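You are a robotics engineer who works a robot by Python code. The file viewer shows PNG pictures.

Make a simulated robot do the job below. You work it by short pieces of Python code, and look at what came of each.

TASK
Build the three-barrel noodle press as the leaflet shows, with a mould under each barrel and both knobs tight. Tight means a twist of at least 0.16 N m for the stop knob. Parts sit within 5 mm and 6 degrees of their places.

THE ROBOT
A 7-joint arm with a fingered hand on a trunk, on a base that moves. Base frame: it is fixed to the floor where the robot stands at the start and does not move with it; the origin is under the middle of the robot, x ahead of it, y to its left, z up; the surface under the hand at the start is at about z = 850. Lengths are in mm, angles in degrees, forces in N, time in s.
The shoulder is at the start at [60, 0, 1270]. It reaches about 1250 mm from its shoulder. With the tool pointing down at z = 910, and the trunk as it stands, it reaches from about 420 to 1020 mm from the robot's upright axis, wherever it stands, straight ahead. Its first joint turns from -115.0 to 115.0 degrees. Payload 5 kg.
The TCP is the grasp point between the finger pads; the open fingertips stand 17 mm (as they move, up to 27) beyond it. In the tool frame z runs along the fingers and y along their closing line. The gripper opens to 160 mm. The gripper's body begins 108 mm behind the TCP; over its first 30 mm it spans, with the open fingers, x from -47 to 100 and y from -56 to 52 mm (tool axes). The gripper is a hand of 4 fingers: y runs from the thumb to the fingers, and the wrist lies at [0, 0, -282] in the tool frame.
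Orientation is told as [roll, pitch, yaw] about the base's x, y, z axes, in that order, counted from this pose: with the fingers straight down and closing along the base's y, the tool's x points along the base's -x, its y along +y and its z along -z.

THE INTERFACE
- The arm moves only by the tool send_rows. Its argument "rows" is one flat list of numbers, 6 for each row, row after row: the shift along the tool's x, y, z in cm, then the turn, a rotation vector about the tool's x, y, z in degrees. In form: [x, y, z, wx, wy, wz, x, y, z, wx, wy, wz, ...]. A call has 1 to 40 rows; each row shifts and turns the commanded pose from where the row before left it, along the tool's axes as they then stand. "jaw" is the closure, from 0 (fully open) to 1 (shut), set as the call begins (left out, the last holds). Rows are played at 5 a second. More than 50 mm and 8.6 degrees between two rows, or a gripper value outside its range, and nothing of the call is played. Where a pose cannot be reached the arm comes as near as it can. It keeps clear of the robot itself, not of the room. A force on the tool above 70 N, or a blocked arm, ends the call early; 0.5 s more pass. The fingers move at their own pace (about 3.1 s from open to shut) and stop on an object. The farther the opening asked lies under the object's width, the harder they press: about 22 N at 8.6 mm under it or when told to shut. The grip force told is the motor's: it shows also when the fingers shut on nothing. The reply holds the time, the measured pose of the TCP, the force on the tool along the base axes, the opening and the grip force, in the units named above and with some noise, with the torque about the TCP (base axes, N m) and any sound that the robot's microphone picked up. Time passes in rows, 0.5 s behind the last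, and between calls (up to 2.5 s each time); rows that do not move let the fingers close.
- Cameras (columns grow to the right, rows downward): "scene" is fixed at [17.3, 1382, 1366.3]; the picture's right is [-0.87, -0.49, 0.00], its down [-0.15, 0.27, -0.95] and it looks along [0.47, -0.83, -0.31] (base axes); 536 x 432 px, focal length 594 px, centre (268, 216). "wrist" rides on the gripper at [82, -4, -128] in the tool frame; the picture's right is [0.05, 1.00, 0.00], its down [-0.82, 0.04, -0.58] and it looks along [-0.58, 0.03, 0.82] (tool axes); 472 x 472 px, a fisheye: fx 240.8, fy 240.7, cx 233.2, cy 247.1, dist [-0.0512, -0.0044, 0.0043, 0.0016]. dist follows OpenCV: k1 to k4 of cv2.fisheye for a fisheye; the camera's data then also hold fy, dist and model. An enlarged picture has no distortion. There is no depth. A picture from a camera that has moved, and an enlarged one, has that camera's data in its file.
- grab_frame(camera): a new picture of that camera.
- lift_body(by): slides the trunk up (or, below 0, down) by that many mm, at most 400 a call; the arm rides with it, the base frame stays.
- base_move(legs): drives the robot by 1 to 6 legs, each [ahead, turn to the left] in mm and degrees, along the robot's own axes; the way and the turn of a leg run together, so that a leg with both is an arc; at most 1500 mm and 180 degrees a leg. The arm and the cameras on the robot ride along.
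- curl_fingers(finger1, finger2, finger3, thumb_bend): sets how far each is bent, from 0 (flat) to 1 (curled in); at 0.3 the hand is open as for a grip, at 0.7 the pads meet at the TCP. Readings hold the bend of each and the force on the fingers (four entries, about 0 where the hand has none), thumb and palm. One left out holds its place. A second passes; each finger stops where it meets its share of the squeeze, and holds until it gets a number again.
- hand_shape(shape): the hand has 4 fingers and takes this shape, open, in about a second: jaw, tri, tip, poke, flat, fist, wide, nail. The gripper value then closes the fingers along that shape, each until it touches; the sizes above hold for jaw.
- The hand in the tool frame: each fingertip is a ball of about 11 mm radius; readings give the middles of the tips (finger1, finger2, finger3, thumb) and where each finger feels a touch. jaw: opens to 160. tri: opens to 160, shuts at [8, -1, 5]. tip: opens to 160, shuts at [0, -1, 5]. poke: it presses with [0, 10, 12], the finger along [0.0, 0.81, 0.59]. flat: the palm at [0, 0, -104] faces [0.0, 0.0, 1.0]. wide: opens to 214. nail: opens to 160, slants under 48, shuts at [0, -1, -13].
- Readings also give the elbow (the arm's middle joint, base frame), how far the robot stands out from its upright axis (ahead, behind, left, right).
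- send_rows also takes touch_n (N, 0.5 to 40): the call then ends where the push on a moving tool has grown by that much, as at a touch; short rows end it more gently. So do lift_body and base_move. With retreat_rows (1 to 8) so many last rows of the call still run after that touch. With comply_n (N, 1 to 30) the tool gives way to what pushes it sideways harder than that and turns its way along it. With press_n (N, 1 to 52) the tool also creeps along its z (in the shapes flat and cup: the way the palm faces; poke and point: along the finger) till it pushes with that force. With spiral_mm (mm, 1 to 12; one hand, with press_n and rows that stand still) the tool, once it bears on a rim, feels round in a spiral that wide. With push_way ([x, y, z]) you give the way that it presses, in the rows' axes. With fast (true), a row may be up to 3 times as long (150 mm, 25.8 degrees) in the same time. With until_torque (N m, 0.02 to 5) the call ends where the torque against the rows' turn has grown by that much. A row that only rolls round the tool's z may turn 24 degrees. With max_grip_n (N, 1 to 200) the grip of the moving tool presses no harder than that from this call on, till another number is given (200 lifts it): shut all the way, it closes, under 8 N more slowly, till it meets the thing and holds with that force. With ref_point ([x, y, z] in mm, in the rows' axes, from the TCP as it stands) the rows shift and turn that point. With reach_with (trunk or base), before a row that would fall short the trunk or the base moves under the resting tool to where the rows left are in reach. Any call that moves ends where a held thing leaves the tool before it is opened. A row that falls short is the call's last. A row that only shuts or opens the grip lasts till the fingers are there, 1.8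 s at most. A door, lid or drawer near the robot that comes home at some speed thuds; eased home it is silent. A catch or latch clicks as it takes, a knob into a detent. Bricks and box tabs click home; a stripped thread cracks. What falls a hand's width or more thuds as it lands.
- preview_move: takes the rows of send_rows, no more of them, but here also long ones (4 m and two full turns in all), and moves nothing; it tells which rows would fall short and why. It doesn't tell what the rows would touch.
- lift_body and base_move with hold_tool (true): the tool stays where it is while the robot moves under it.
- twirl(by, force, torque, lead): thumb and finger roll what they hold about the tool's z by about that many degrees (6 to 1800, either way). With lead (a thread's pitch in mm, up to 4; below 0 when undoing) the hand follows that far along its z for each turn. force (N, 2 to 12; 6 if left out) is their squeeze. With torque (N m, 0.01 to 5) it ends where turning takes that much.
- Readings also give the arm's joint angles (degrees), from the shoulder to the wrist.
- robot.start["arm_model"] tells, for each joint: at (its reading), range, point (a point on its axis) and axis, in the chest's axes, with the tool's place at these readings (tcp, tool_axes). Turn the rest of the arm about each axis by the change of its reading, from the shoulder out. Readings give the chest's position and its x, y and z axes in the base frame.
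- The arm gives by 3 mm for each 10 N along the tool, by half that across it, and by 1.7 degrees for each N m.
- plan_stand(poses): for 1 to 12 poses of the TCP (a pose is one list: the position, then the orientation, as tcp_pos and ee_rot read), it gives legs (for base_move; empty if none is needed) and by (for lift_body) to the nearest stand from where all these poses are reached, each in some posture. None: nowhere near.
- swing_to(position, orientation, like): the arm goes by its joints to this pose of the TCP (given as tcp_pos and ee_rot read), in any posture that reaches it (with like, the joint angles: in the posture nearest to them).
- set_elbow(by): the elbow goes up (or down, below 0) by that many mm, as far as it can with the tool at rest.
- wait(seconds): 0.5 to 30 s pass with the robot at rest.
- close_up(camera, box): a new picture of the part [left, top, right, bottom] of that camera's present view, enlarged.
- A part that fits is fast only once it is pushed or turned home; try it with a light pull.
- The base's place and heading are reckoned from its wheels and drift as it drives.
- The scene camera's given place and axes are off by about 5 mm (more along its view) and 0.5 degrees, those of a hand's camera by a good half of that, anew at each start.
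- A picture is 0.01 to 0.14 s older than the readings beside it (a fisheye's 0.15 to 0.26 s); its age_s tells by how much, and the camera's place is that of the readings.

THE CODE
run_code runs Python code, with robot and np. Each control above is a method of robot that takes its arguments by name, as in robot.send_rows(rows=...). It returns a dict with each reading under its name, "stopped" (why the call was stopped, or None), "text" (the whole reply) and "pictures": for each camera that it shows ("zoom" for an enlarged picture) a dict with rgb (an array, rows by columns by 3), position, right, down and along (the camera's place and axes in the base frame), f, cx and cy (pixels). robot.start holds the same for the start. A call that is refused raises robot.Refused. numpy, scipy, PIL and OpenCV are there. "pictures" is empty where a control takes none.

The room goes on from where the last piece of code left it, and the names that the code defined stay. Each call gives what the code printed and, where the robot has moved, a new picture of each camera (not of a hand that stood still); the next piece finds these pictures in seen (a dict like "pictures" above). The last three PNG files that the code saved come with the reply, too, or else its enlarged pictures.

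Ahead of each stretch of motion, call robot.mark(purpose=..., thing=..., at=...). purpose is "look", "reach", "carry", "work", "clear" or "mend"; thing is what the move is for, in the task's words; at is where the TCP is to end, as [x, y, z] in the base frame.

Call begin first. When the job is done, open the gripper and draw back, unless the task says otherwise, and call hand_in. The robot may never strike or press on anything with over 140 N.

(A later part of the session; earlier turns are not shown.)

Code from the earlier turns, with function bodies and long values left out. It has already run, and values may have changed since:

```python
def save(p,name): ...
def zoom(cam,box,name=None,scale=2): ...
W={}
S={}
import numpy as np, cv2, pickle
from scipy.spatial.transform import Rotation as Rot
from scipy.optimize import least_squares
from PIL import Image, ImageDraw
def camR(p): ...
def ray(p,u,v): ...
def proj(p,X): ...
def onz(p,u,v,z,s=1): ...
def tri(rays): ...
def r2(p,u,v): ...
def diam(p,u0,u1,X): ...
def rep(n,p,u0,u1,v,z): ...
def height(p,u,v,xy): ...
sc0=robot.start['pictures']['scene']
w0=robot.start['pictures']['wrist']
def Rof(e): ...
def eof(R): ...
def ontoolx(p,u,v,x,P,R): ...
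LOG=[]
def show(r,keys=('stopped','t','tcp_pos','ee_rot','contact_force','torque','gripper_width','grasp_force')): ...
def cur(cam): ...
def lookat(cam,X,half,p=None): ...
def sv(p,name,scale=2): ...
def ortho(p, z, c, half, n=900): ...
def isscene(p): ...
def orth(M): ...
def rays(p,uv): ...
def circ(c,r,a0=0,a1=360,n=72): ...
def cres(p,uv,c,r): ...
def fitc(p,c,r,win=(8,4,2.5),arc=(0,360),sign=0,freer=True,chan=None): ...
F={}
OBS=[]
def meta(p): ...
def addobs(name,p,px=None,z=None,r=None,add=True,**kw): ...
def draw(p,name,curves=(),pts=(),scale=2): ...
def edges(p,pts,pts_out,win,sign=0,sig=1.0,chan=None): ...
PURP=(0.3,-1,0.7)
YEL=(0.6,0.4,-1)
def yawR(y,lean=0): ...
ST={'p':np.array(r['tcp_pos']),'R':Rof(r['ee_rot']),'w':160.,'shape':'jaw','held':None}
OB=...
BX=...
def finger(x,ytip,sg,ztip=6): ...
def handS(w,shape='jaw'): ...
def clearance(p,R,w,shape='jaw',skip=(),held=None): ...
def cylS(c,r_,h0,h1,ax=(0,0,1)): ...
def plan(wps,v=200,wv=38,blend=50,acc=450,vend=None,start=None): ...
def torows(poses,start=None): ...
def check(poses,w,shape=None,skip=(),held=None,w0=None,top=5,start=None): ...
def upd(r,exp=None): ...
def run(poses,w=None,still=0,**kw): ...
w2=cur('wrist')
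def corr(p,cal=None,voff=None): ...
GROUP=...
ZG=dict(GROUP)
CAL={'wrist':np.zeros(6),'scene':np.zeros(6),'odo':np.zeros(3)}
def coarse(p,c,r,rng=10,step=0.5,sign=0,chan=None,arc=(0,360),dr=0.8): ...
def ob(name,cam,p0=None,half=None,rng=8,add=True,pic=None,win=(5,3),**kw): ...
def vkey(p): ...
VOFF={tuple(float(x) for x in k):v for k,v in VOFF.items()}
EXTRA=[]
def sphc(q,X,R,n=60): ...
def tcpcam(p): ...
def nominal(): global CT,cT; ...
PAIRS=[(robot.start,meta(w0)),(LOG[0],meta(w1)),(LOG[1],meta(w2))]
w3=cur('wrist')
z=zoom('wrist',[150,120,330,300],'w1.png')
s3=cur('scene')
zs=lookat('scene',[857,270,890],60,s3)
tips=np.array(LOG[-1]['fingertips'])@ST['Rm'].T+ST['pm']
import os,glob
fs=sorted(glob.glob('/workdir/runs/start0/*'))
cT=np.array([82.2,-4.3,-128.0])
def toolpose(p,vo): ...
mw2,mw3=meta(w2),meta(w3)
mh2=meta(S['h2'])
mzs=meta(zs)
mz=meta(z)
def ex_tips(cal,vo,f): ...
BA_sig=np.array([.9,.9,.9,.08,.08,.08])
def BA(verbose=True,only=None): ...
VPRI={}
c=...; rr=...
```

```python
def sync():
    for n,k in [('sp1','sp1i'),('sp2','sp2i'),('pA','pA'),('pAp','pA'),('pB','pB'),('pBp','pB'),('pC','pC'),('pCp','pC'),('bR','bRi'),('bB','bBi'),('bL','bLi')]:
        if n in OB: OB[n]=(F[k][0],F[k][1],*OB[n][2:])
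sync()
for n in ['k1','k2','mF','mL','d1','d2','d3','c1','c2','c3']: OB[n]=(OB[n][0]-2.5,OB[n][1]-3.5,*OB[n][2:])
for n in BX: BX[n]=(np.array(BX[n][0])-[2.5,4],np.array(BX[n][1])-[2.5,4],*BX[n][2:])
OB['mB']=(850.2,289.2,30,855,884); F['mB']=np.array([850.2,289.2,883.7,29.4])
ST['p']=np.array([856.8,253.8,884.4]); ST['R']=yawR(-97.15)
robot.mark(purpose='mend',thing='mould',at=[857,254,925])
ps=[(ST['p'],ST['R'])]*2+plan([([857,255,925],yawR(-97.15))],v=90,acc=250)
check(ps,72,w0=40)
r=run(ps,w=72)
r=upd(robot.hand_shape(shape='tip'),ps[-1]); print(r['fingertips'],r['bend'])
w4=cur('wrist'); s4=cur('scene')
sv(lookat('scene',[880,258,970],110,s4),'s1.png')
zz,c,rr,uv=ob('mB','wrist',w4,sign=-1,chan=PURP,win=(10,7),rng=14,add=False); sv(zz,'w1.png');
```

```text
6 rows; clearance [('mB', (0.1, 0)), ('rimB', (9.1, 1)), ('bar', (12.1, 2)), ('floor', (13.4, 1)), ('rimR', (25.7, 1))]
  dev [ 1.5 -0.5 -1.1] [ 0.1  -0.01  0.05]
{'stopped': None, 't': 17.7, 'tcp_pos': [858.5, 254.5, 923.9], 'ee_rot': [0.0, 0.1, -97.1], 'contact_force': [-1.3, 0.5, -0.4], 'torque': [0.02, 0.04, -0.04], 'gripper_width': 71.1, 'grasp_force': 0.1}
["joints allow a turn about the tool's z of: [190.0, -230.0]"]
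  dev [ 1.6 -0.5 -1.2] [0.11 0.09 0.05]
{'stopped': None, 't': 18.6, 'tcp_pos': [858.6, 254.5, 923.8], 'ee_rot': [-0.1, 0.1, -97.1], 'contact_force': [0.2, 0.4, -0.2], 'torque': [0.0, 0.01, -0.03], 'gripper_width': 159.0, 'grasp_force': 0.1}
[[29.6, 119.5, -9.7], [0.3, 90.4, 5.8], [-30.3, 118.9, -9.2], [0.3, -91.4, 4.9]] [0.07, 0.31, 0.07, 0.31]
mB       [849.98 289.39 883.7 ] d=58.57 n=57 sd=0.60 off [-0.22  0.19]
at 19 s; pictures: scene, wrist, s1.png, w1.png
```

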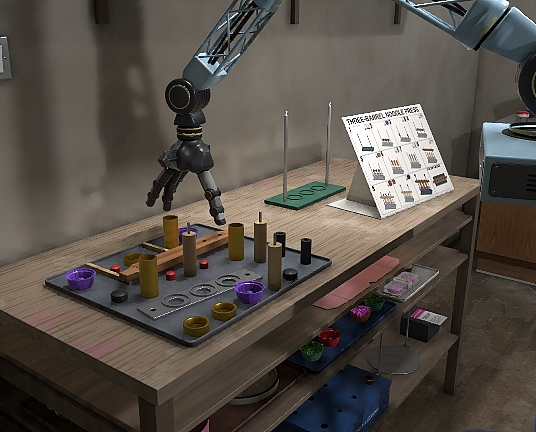

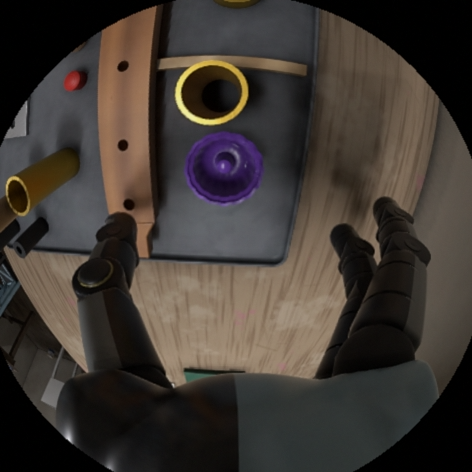

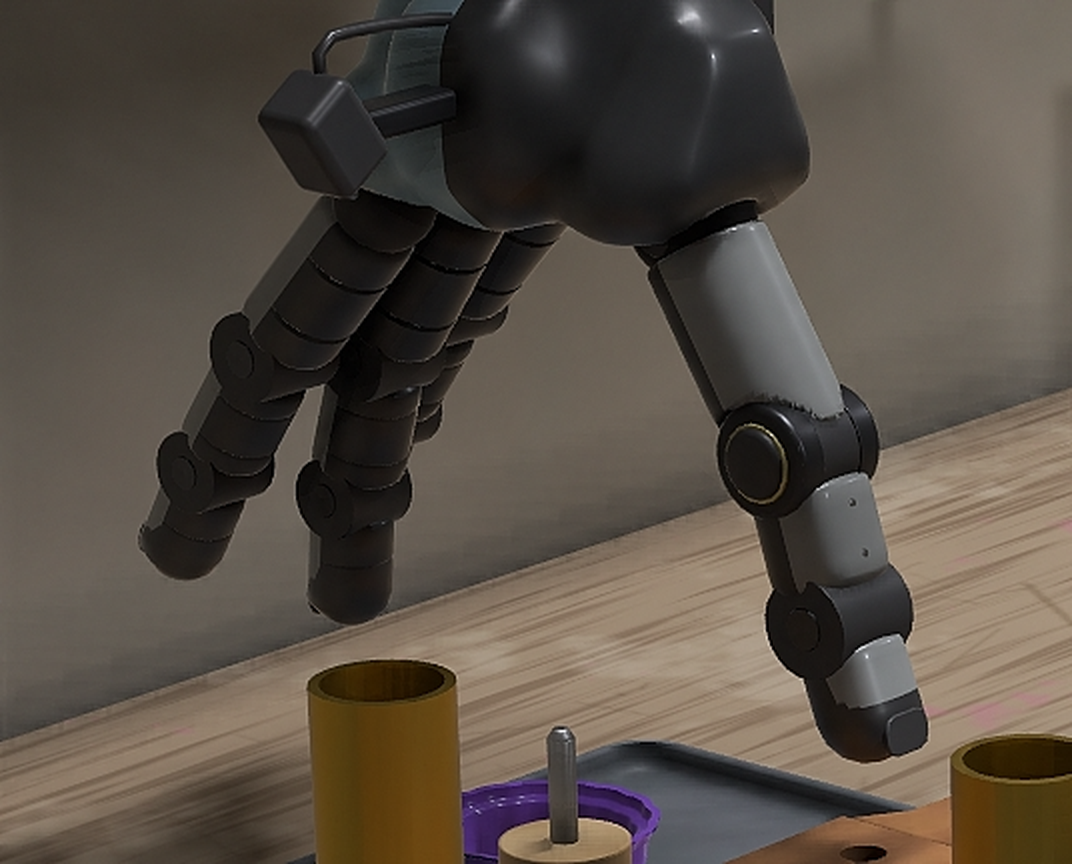

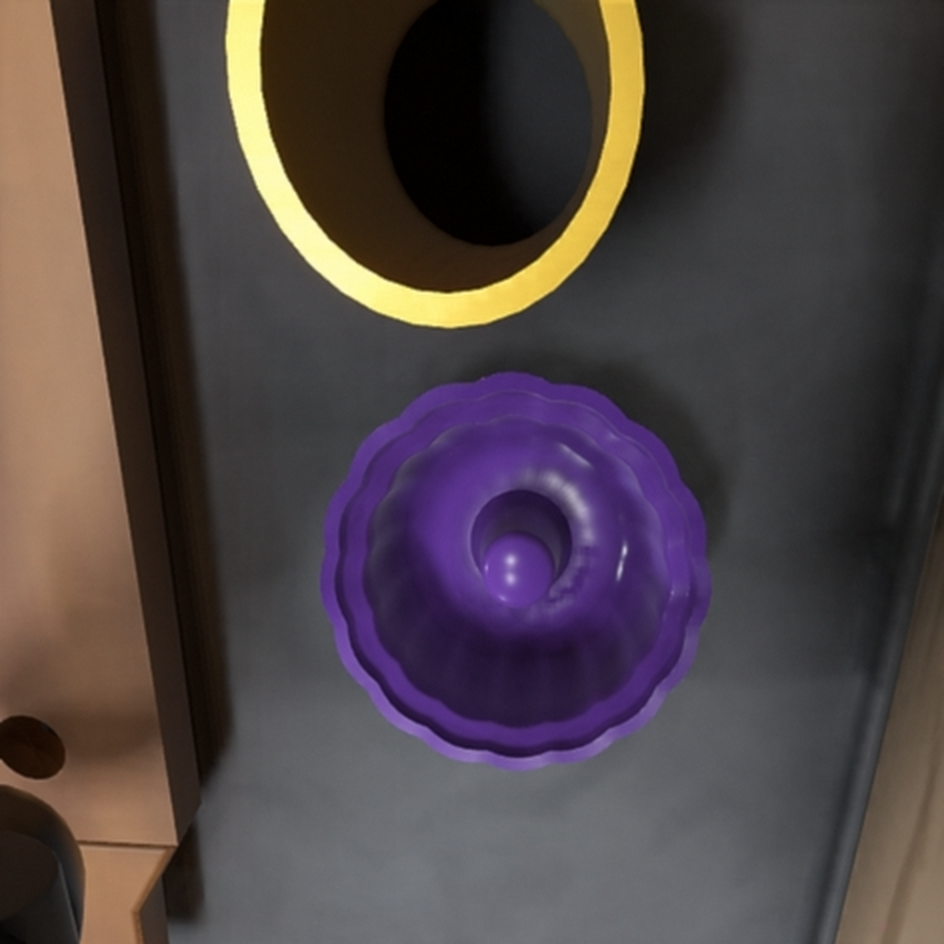

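```python
def finger(x,ytip,sg,ztip,sl,rt=11):
    base=np.array([38.,-112]); s=np.radians(sl); dip=np.array([ytip+28*np.sin(s),ztip-28*np.cos(s)]); l1,l2=65,41
    dv=dip-base; D=min(np.linalg.norm(dv),l1+l2-.01); e=dv/np.linalg.norm(dv); aa=(l1*l1-l2*l2+D*D)/(2*D); h=np.sqrt(max(l1*l1-aa*aa,0))
    pip=base+aa*e+h*np.array([e[1],-e[0]]); out=[]
    for A_,B_,ra,n in [(base,pip,15,8),(pip,dip,14.5,5),(dip,np.array([ytip,ztip]),rt,5)]:
        for t in np.linspace(0,1,n): q=A_+(B_-A_)*t; out.append([x,sg*q[0],q[1],ra])
    return out
def handS(w,shape='jaw'):
    y=w/2+10.5; sf=(160-w)*.29; st=-20+(160-w)*.3
    act=lambda x:finger(x,y,1,6,sf); idle=lambda x:finger(x,119.5,1,-9.5,-25)
    o=finger(0,y+2,-1,4,st,12)+act(0)+(act(30) if shape in('jaw','tri') else idle(30))+(act(-30) if shape=='jaw' else idle(-30))
    o+=[[x,yy,z,12] for x in np.linspace(-38,38,7) for yy in np.linspace(-45,45,7) for z in(-116,-135,-155)]
    o+=[[x,yy,z,10] for x in(60,75,92) for yy in(-12,4) for z in(-125,-140,-155)]
    o+=[[0,0,z,42] for z in(-185,-210,-235)]+[[0,0,-282,68]]
    return np.array(o)
def reg(p,names,rng=4):
    """observe known features in this wrist view"""
    for n in names:
        kw=dict(sign=1)
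        if n[0]=='b' and n[-1]=='i': kw['chan']=YEL
        ob(n,'wrist',p,rng=rng,**kw)
PAIRS.append((r,meta(w4)))
reg(w4,['barH0','barH1','barH2','bBi','bRi'])
ob('mB','wrist',w4,sign=-1,chan=PURP,win=(10,7),rng=4,pic=zz)
OBS.append(('mB',meta(z),fitc(z,[850.2,289.2,883.7],29.4,win=(8,6,5),sign=-1,chan=PURP)[2]))
CHAIN=[(mw3,meta(w4),np.array([0.2,1.2,40.6]))]
def ex_chain(cal,vo,f):
    return np.concatenate([(toolpose(b,vo)[0]-toolpose(a,vo)[0]-d)/(.3+np.linalg.norm(d)/600) for a,b,d in CHAIN])
EXTRA[:]=[ex_tips,ex_chain]
BA(only=['mB']); print(toolpose(w4,VOFF)[0],ST['p'])
G=np.array([*F['mB'][:2],F['mB'][2]+3.5])
for yw in(-50,-55,-60,-65): print(yw,sorted([(round(v,1),k) for k,v in clearance(G,yawR(yw),72,'tip').items()])[:4])
ps=plan([([G[0]+1,G[1]-6,922],yawR(-62),20),([G[0],G[1],908],yawR(-55),8),(G,yawR(-55))],v=100,wv=24,acc=250)
check(ps,72,'tip')
```

```text
barH0    [767.7  269.87 883.21] d=11.39 n=72 sd=0.19 off [-0.21 -0.39]
barH1    [774.85 321.05 883.21] d=9.82 n=72 sd=0.24 off [-0.25 -0.62]
barH2    [783.96 385.99 883.21] d=9.81 n=72 sd=0.15 off [-0.31 -0.93]
bBi      [850.59 346.85 935.17] d=29.13 n=72 sd=0.14 off [-0.69 -0.6 ]
bRi      [691.38 316.91 935.17] d=29.10 n=72 sd=0.17 off [ 0.58 -0.5 ]
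mB       [849.98 289.39 883.7 ] d=58.57 n=57 sd=0.60 off [-0.22  0.19]
wrist [-2.91 -2.12 -4.49  0.02 -0.07  0.19] +- [0.76 0.47 0.84 0.08 0.11 0.14]
scene [-1.26 -2.63  2.98 -0.06  0.32 -0.33] +- [3.7  1.62 3.67 0.06 0.15 0.07]
odo [ 2.47 -1.54 -0.03]
mB [850.62 290.88 887.96  28.69]
worst [(0.52, 'plH4', '(551.6, 63.4, 1282.7)'), (0.51, 'pB', 'S'), (0.4, 'pC', 'S'), (0.31, 'pA', '(551.6, 63.4, 1282.7)'), (0.3, 'pB', '(551.6, 63.4, 1282.7)')]
[857.69 254.47 924.4 ] [857. 255. 925.]
-50 [(np.float64(5.5), 'mB'), (np.float64(14.6), 'bar'), (np.float64(15.5), 'bB'), (np.float64(20.5), 'floor')]
-55 [(np.float64(5.5), 'mB'), (np.float64(11.7), 'bar'), (np.float64(19.4), 'bB'), (np.float64(20.5), 'floor')]
-60 [(np.float64(5.7), 'mB'), (np.float64(9.0), 'bar'), (np.float64(20.5), 'floor'), (np.float64(23.0), 'rimB')]
-65 [(np.float64(5.8), 'mB'), (np.float64(6.6), 'bar'), (np.float64(20.5), 'floor'), (np.float64(21.6), 'rimB')]
12 rows; clearance [('mB', (5.5, 11)), ('bar', (11.7, 11)), ('bB', (19.4, 10)), ('floor', (20.5, 11)), ('rimB', (24.8, 11))]
at 19 s; pictures: 093_zoom.png, 094_zoom.png, 095_zoom.png
```

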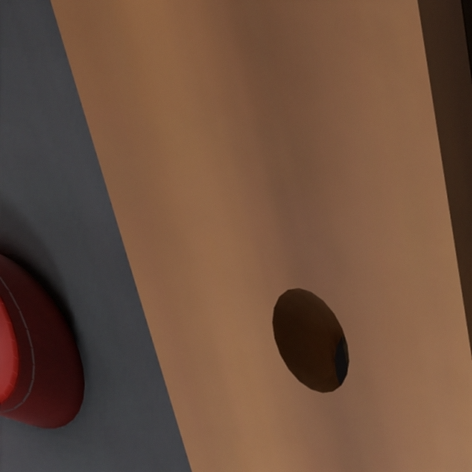

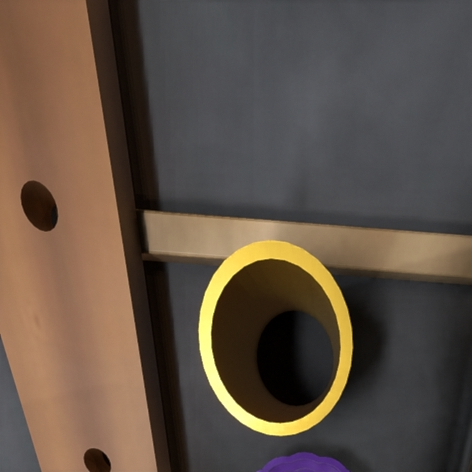

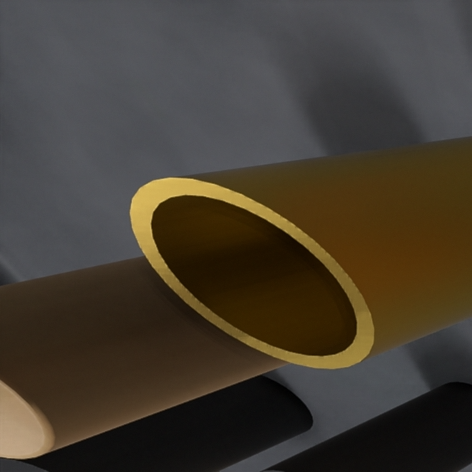

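```python
OBS[:]=[o for o in OBS if o[0]!='mB']
F['mB']=np.array([850.3,289.4,883.5,29.3])
ST['p']=np.array([857.5,254.6,924.5])
G=np.array([850.3,289.4,887.])+yawR(-55)@[0,1,0]
ps=plan([([G[0]+1,G[1]-6,922],yawR(-62),20),([G[0],G[1],908],yawR(-55),8),(G,yawR(-55))],v=100,wv=24,acc=250)
check(ps,72,'tip')
robot.mark(purpose='mend',thing='mould',at=G.tolist())
r=run(ps,w=72); print(r['fingertips'])
w5=cur('wrist'); PAIRS.append((r,meta(w5)))
z5=zoom('wrist',[140,140,330,330])
tips=np.array(r['fingertips'])@ST['R'].T+ST['p']
c,rr,_,sd=fitc(z5,F['mB'][:3],29.3,win=(8,6,5),sign=-1,chan=PURP); Pt,Rt=toolpose(w5,VOFF); print(c,rr,Rt.T@(c-Pt))
draw(z5,'w1.png',[sphc(corr(z5),Rt@t+Pt,11) for t in np.array(r['fingertips'])[[1,3]]]+[circ(c,29.4)])
sv(lookat('scene',[850,289,890],60),'s1.png');
```

```text
12 rows; clearance [('mB', (5.3, 11)), ('bar', (11.8, 11)), ('floor', (16.0, 11)), ('bB', (20.4, 11)), ('rimB', (21.3, 11))]
  dev [ 1.18  0.23 -0.4 ] [ 0.25 -0.19 -0.2 ]
{'stopped': None, 't': 21.4, 'tcp_pos': [852.3, 290.2, 886.6], 'ee_rot': [0.3, 0.1, -55.2], 'contact_force': [0.4, 0.0, 0.6], 'torque': [-0.01, 0.03, -0.01], 'gripper_width': 71.8, 'grasp_force': 0.1}
["joints allow a turn about the tool's z of: [230.0, -190.0]"]
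[[30.6, 123.0, -12.6], [-0.5, 45.7, 5.8], [-30.8, 124.7, -14.8], [0.3, -48.8, 3.9]]
[850.14 289.38 883.5 ] 29.28075062650645 [ 0.21 -1.71  4.47]
at 21 s; pictures: scene, wrist, w1.png, s1.png
```

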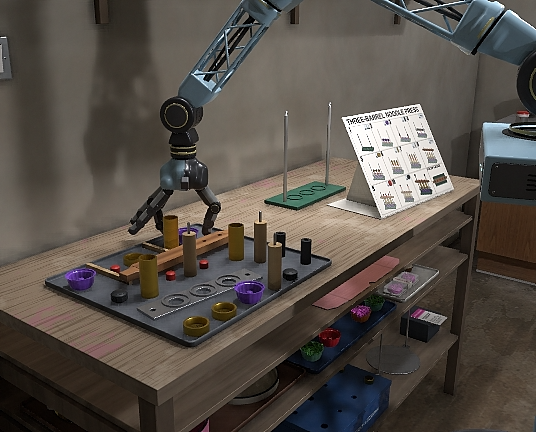

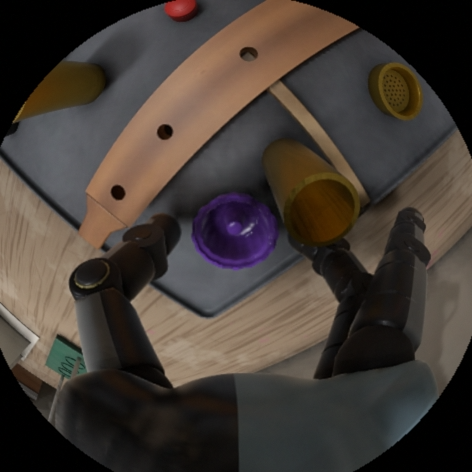

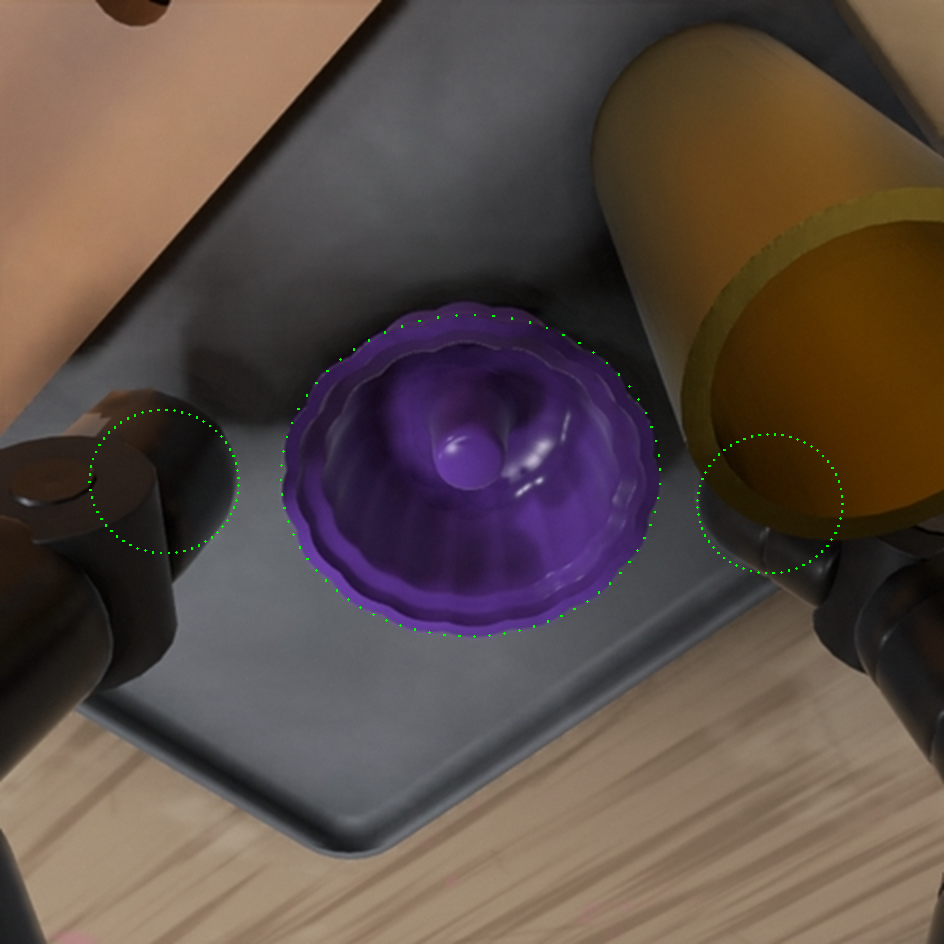

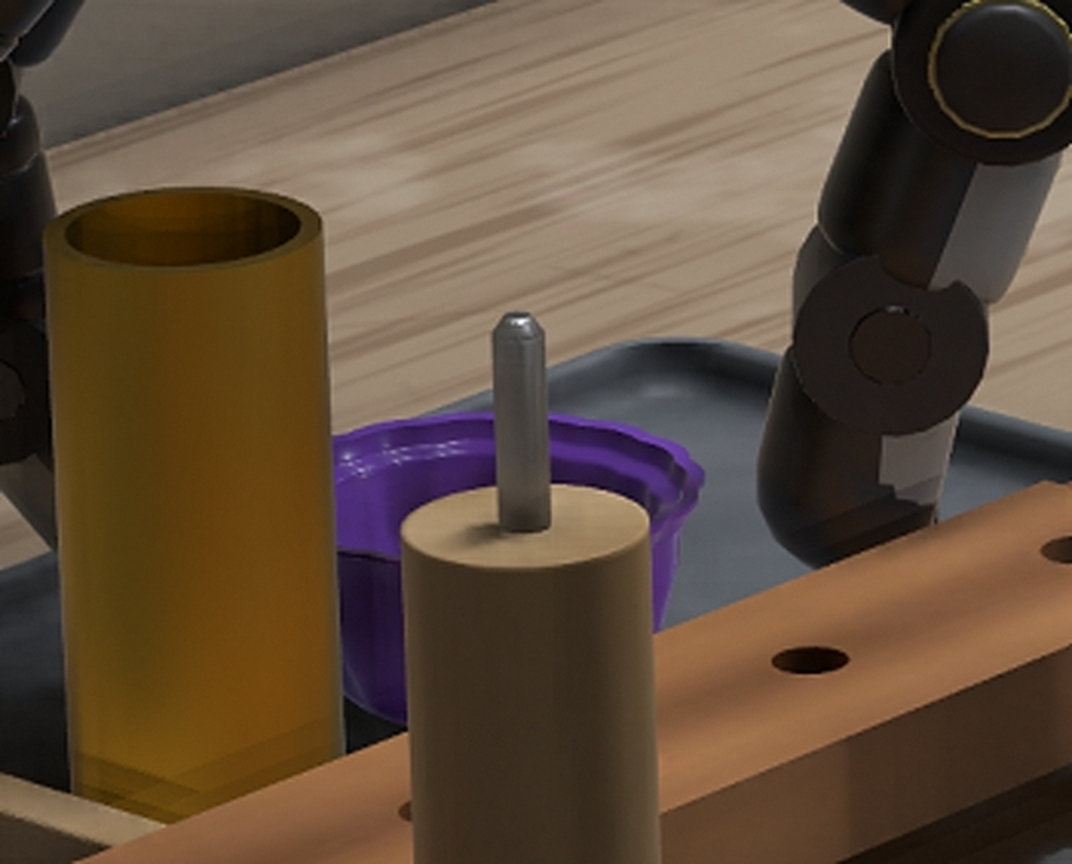

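```python
def fshow(r): print(r['fingertips'],r['finger forces'],[ (k,r[k]) for k in r if k not in robot.start and k not in('pictures',)])
r=run([],w=51,still=3,max_grip_n=5); fshow(r)
z6=zoom('wrist',[140,140,330,330],'w1.png')
sv(lookat('scene',[850,289,890],60),'s1.png');
```

```text
dev [1.18 0.13 0.  ] [ 0.17 -0.25 -0.2 ]
{'stopped': None, 't': 23.1, 'tcp_pos': [852.3, 290.1, 887.0], 'ee_rot': [0.3, 0.0, -55.2], 'contact_force': [0.2, -0.2, -0.2], 'torque': [-0.01, 0.02, 0.0], 'gripper_width': 52.5, 'grasp_force': 3.2}
['mean force: [0.06, -0.02, -0.1]', 'touch: [-, [-0.2, 28.0, 5.4], -, [1.2, -28.2, 4.0]]', "joints allow a turn about the tool's z of: [230.0, -190.0]"]
[[30.1, 108.2, -0.3], [0.2, 37.0, 6.5], [-29.3, 108.9, -2.4], [0.1, -38.4, 4.3]] [0.0, 3.8, 0.0, 0.1, 4.0, 0.1] [('mean force', [0.06, -0.02, -0.1]), ('touch', [None, [-0.2, 28.0, 5.4], None, [1.2, -28.2, 4.0]]), ("joints allow a turn about the tool's z of", [230.0, -190.0])]
at 23 s; pictures: scene, wrist, w1.png, s1.png
```

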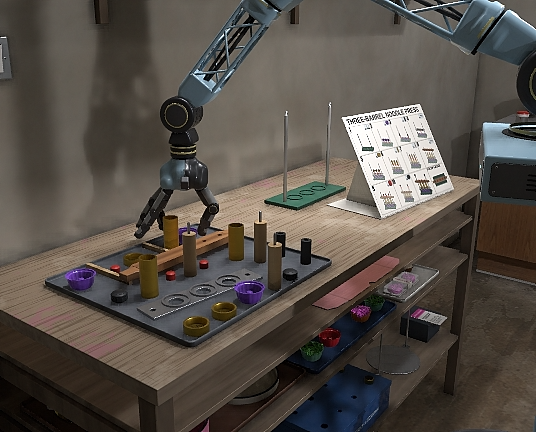

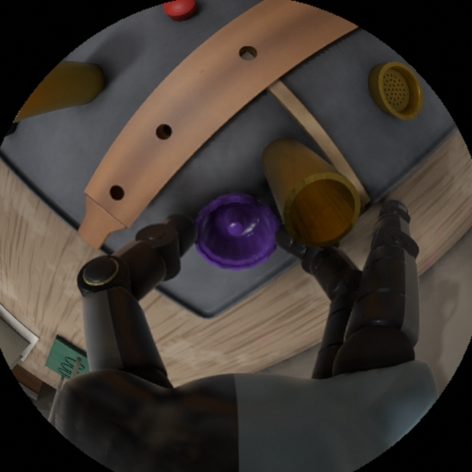

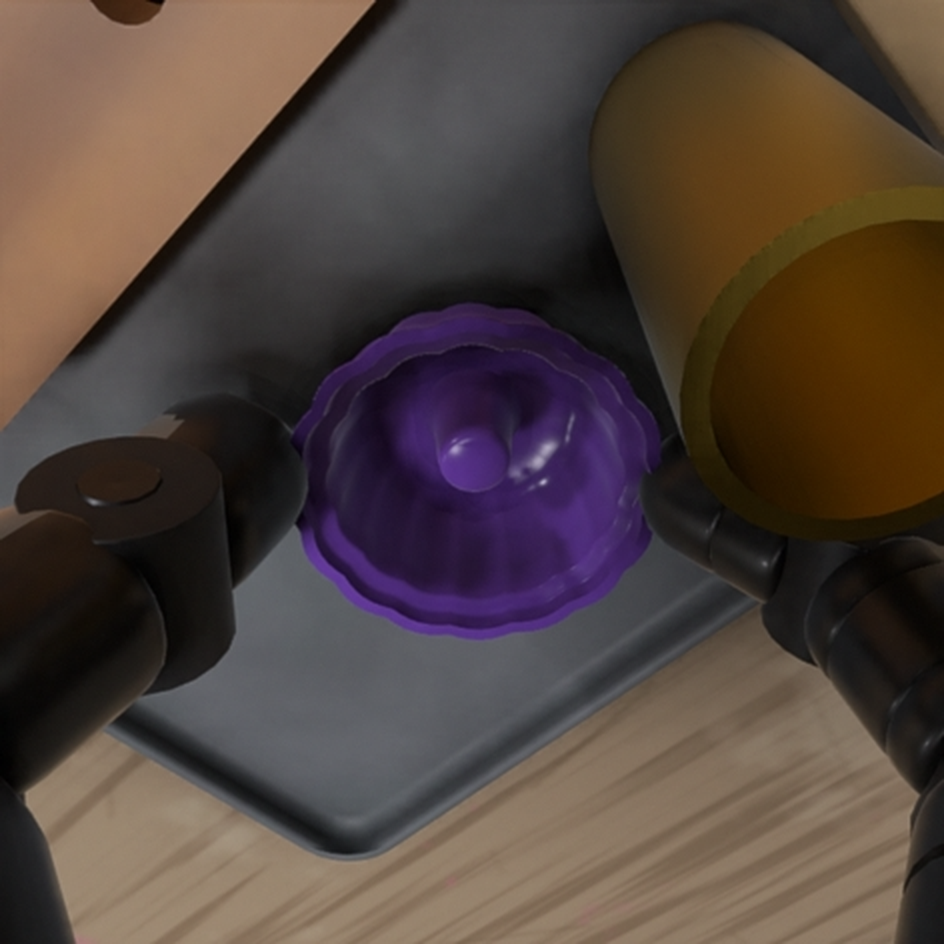

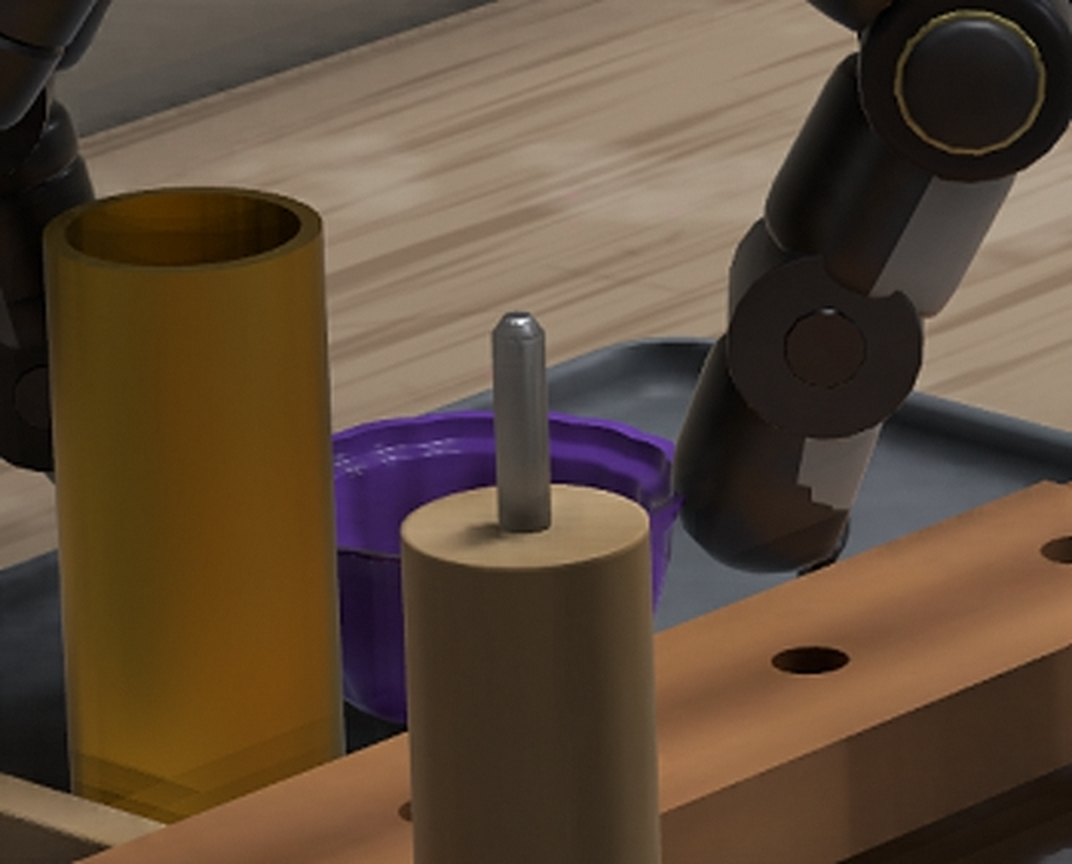

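```python
def handS(w,shape='jaw'):
    y=w/2+10.5; sf=(160-w)*.29; st=-20+(160-w)*.3
    yi=min(123,y+71); zi=np.interp(yi,[92,108,123],[6,-1,-13])
    act=lambda x:finger(x,y,1,6,sf); idle=lambda x:finger(x,yi,1,zi,np.interp(yi,[90,123],[0,-27]))
    o=finger(0,y+2,-1,4,st,12)+act(0)+(act(30) if shape in('jaw','tri') else idle(30))+(act(-30) if shape=='jaw' else idle(-30))
    o+=[[x,yy,z,12] for x in np.linspace(-38,38,7) for yy in np.linspace(-45,45,7) for z in(-116,-135,-155)]
    o+=[[x,yy,z,10] for x in(60,75,88,98) for yy in(-12,4) for z in(-125,-140,-155)]
    o+=[[0,0,z,42] for z in(-185,-210,-235)]+[[0,0,-282,68]]
    return np.array(o)
PAIRS.append((r,meta(w5)))
cs=corr(S['base']); cw=corr(W['base0'])
pN=tri([r2(cs,320,528),r2(cw,833,541)]); pF=tri([r2(cs,769,352),r2(cw,437,481)]); print(pN,pF)
print('corners',tri([r2(cs,456,591),r2(cw,868,455)]),tri([r2(cs,101,513),r2(cw,868,615)]),tri([r2(cs,973,373),r2(cw,366,376)]))
print('ring far',tri([r2(cs,677,382),r2(cw,528,491)]))
print('post tops',height(corr(S['ptN']),513,330,pN[0]),height(corr(S['ptN']),510,480,pN[0]),height(corr(S['ptF']),536,319,pF[0]),height(corr(S['ptF']),530,455,pF[0]))
print('dia',diam(corr(S['ptN']),454,565,[*pN[0][:2],1117]),diam(corr(S['ptN']),470,555,[*pN[0][:2],1125]))
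q=corr(S['top']); Pq,Rq=toolpose(w0,VOFF); Rz=Rot.from_euler('z',CAL['odo'][2],degrees=True).as_matrix(); Pq=Rz@Pq+[*CAL['odo'][:2],0]
def ontooly(p,u,v,y,P,R):
    o,d=ray(p,u/2,v/2); o=R.T@(o-P); d=R.T@d; return o+d*(y-o[1])/d[1]
print('cam corner',[ontooly(q,873,288,y,Pq,Rq) for y in(-20,-16)],ontooly(q,808,360,8,Pq,Rq),ontooly(q,820,250,8,Pq,Rq),ontooly(q,855,283,8,Pq,Rq),'palm',ontooly(q,284,370,45,Pq,Rq))
pN,pF=pN[0],pF[0]; mid=(pN+pF)/2; U=(pN-pF); U[2]=0; U/=np.linalg.norm(U); print(mid,U,np.degrees(np.arctan2(U[1],U[0])),np.linalg.norm(pN-pF))
OB['postN']=(*pN[:2],5,850,1131); OB['postF']=(*pF[:2],5,850,1131)
BX['gbase']=((mid+U*140)[:2],(mid-U*140)[:2],60,850,865)
hm=cylS([0,-0.5,0],29.5,4,33)
for yw in(-97,-85,-75,-65,-55): print(yw,sorted([(round(float(v),1),k) for k,v in clearance(np.array([*mid[:2],900]),yawR(yw),66,'tip').items()])[:4])
```

```text
(array([ 789.69, -109.09,  865.17]), [0.38, 0.38]) (array([ 759.15, -344.01,  864.67]), [0.6, 0.6])
corners (array([731.48, -78.41, 864.05]), [0.79, 0.79]) (array([849.73, -95.33, 863.28]), [0.9, 0.9]) (array([ 696.37, -353.54,  864.51]), [0.25, 0.25])
ring far (array([ 763.07, -288.43,  867.64]), [0.68, 0.68])
post tops [ 789.6  -109.14 1130.56] [ 789.63 -109.12 1117.44] [ 758.55 -344.27 1130.41] [ 758.61 -344.25 1117.28]
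dia 9.75580265714128 7.459505507189621
cam corner [array([  99.92,  -20.  , -145.81]), array([ 101.47,  -16.  , -146.02])] [  93.59    8.   -128.37] [  95.47    8.   -156.38] [ 105.69    8.   -148.35] palm [ -42.83   45.   -122.48]
[ 774.42 -226.55  864.92] [0.13 0.99 0.  ] 82.59413438031841 236.89768749178052
-97 [(5.7, 'postN'), (18.0, 'gbase'), (29.0, 'floor'), (56.4, 'postF')]
-85 [(12.8, 'postN'), (18.0, 'gbase'), (29.0, 'floor'), (56.4, 'postF')]
-75 [(18.0, 'gbase'), (27.7, 'postN'), (29.0, 'floor'), (54.5, 'postF')]
-65 [(18.0, 'gbase'), (29.0, 'floor'), (44.5, 'postN'), (47.7, 'postF')]
-55 [(18.0, 'gbase'), (29.0, 'floor'), (37.5, 'postN'), (43.5, 'postF')]
at 23 s; pictures: none, as the robot has not moved
```

```python
del OB['mB']
YM=-62
T=np.array([*mid[:2],916.])
ps=plan([(ST['p']+[0,-4,85],yawR(-55),40),([815,20,1195],yawR(-58),110),([T[0],T[1]+3,1200],yawR(YM),95),(T,yawR(YM))],v=230,acc=400,vend=250)
check(ps,52,held=hm,skip=('floor',))
print(robot.preview_move(rows=torows(ps))['text'])
```

```text
24 rows; clearance [('bB', (11.7, 0)), ('stick0', (16.2, 0)), ('gbase', (17.0, 23)), ('bar', (19.4, 0)), ('rimB', (20.0, 0))]
every row is in reach
fingertips at the last pose, as now bent (base frame): [[854.0, -150.0, 917.0], [805.0, -210.0, 910.0], [883.0, -202.0, 919.0], [738.0, -245.0, 912.0]]
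at 23 s; pictures: scene, wrist
```

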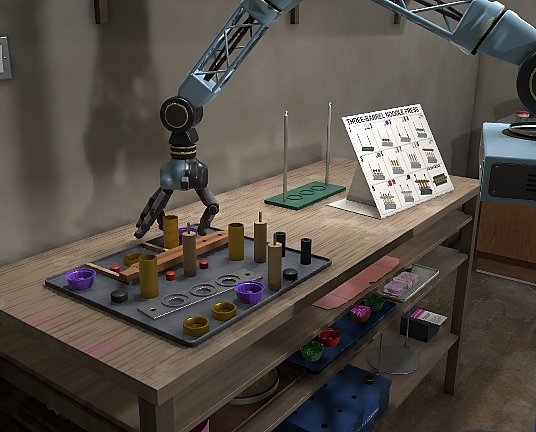

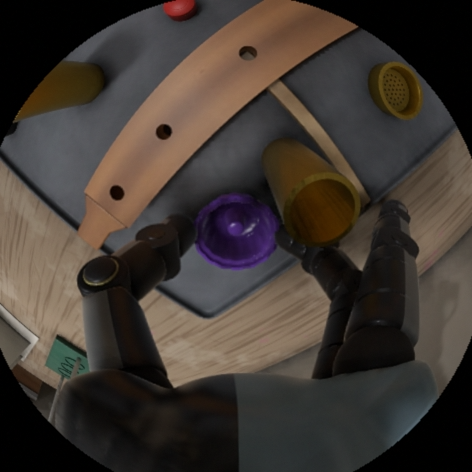

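```python
za=zoom('scene',[270,0,430,129],'s1.png'); zb=zoom('scene',[60,0,260,161],'s2.png')
nw=np.array([.991,-.134,0])
def onwall(p,u,v,off=0):
    o,d=ray(corr(p),u,v); return o+d*((1050-off)-o@nw)/(d@nw)
print(onwall(sc0,295,24),onwall(sc0,397,24),onwall(sc0,100,25),onwall(sc0,295,0))
print(onz(corr(W['base0']),0,672,850,2)@nw,onz(corr(W['base0']),944,785,850,2)@nw, mid@nw)
```

```text
[ 986.02 -543.68 1360.97] [  877.52 -1346.09  1362.2 ] [1096.53  273.58 1357.44] [ 986.42 -540.76 1438.66]
1034.7632823472877 1031.0083795967416 797.8089139214427
at 23 s; pictures: s1.png, s2.png
```

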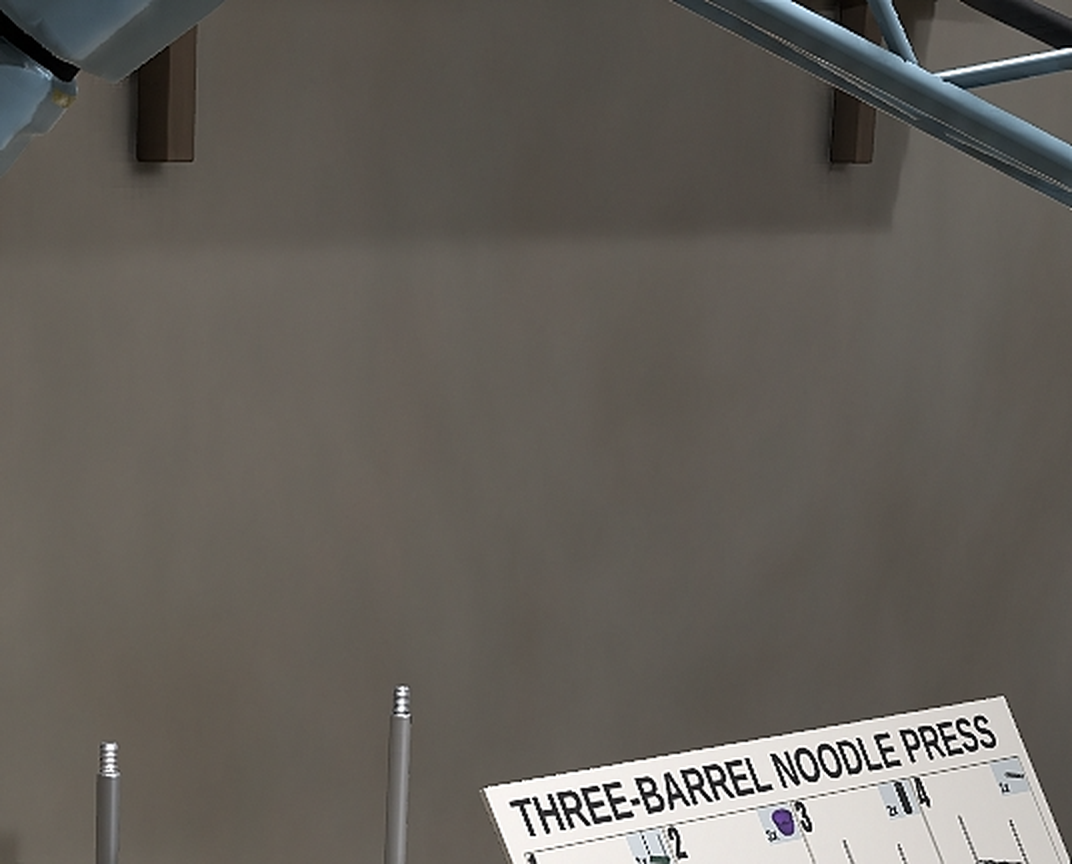

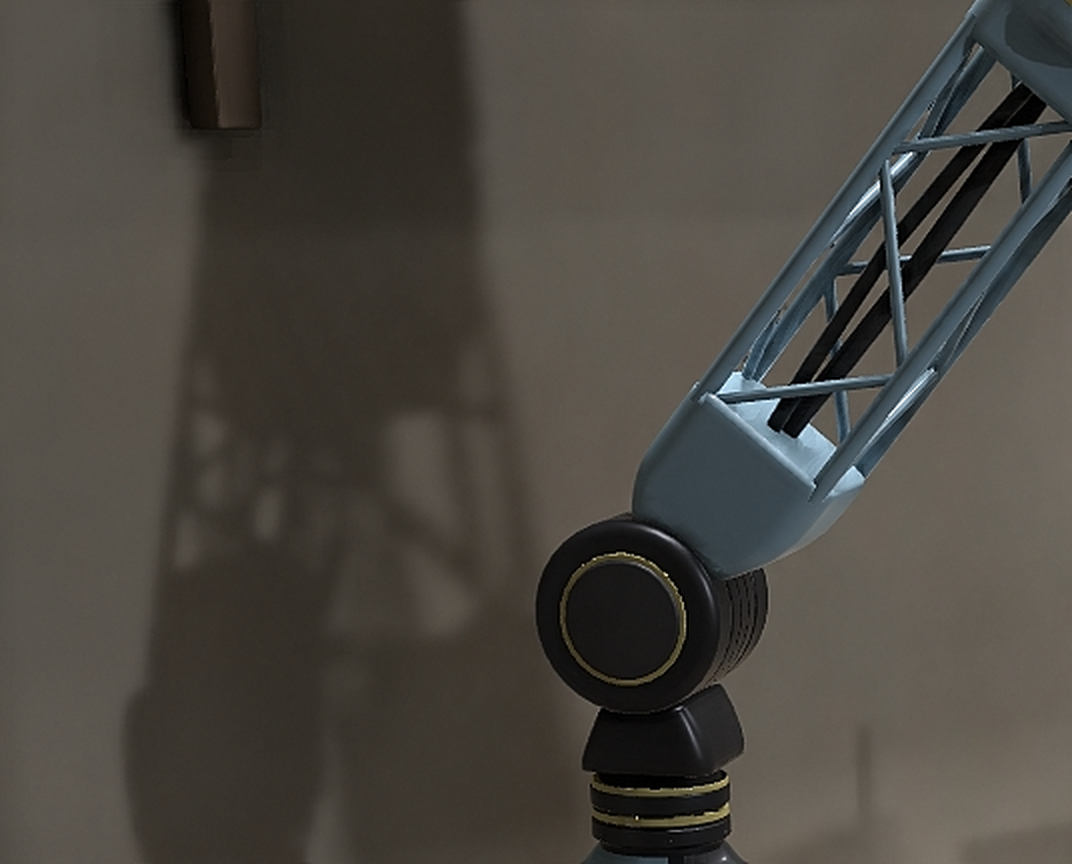

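```python
N=np.array([U[1],-U[0],0.])
def at(u,n,z): q=mid+U*u+N*n; return np.array([q[0],q[1],z])
ps=plan([(ST['p']+[0,-4,85],yawR(-55),40),(at(215,-45,1172),yawR(-60),70),(at(25,-35,1172),yawR(YM),45),(at(0,0,1075),yawR(YM),50),(T,yawR(YM))],v=220,acc=400,vend=250)
def check2(ps,w,**kw):
    sk=set(kw.pop('skip',()))
    check(ps,w,skip=tuple(sk|{'floor'}),top=4,**kw)
    keep={'postN','postF'}
    check(ps,w,skip=tuple((set(OB)|set(BX)|{'floor'})-keep),top=4,**kw)
    Wr=np.array([p+R@[0,0,-282] for p,R in ps]); hi=Wr[:,2]>1385
    if hi.any(): print('wrist high: max z %.0f, max n %.0f'%(Wr[:,2].max(),(Wr[hi]@nw).max()))
check2(ps,52,held=hm)
```

```text
24 rows; clearance [('postN', (9.8, 13)), ('bB', (11.7, 0)), ('stick0', (16.2, 0)), ('gbase', (17.0, 23))]
24 rows; clearance [('postN', (9.8, 13)), ('postF', (46.1, 19)), ('leaf', (60.6, 20)), ('wall', (119.8, 1))]
wrist high: max z 1454, max n 780
at 23 s; pictures: none, as the robot has not moved
```

```python
ps=plan([(ST['p']+[0,-4,85],yawR(-55),40),(at(250,-55,1180),yawR(-60),70),(at(15,-45,1180),yawR(YM),45),(at(0,0,1075),yawR(YM),50),(T,yawR(YM))],v=220,acc=400,vend=250)
check2(ps,52,held=hm)
assert check(ps,52,held=hm,skip=('floor','bB','stick0','gbase','bar','rimB'))>20
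robot.mark(purpose='carry',thing='mould',at=[*mid[:2].tolist(),897])
r=run(ps); fshow(r)
w7=cur('wrist'); s7=cur('scene'); PAIRS.append((r,meta(w7)))
z7=zoom('wrist',[150,130,320,300],'w1.png')
zs7=lookat('scene',[*mid[:2],890],70,s7); sv(zs7,'s1.png');
```

```text
25 rows; clearance [('bB', (11.7, 0)), ('stick0', (16.1, 0)), ('gbase', (17.0, 24)), ('bar', (19.4, 0))]
25 rows; clearance [('postN', (22.4, 14)), ('postF', (46.1, 20)), ('leaf', (60.6, 21)), ('wall', (119.8, 1))]
wrist high: max z 1462, max n 779
25 rows; clearance [('postN', (22.4, 14)), ('postF', (46.1, 20)), ('leaf', (60.6, 21)), ('d3', (63.1, 0)), ('rimR', (63.7, 0))]
  dev [-2.52 -2.15 -0.1 ] [ 0.09  0.05 -0.1 ]
{'stopped': None, 't': 28.5, 'tcp_pos': [771.9, -228.7, 915.9], 'ee_rot': [0.0, 0.1, -62.1], 'contact_force': [-0.4, 0.6, 0.1], 'torque': [0.03, -0.01, -0.03], 'gripper_width': 52.1, 'grasp_force': 4.2}
['touch: [-, [0.1, 29.0, 4.0], -, [1.2, -28.0, 3.9]]', "joints allow a turn about the tool's z of: [270.0, -150.0]"]
[[29.7, 107.1, -2.8], [0.2, 37.0, 6.5], [-30.1, 107.5, -1.7], [-0.3, -38.5, 2.7]] [0.0, 3.3, 0.0, 0.0, 3.5, 0.1] [('touch', [None, [0.1, 29.0, 4.0], None, [1.2, -28.0, 3.9]]), ("joints allow a turn about the tool's z of", [270.0, -150.0])]
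at 29 s; pictures: scene, wrist, w1.png, s1.png
```

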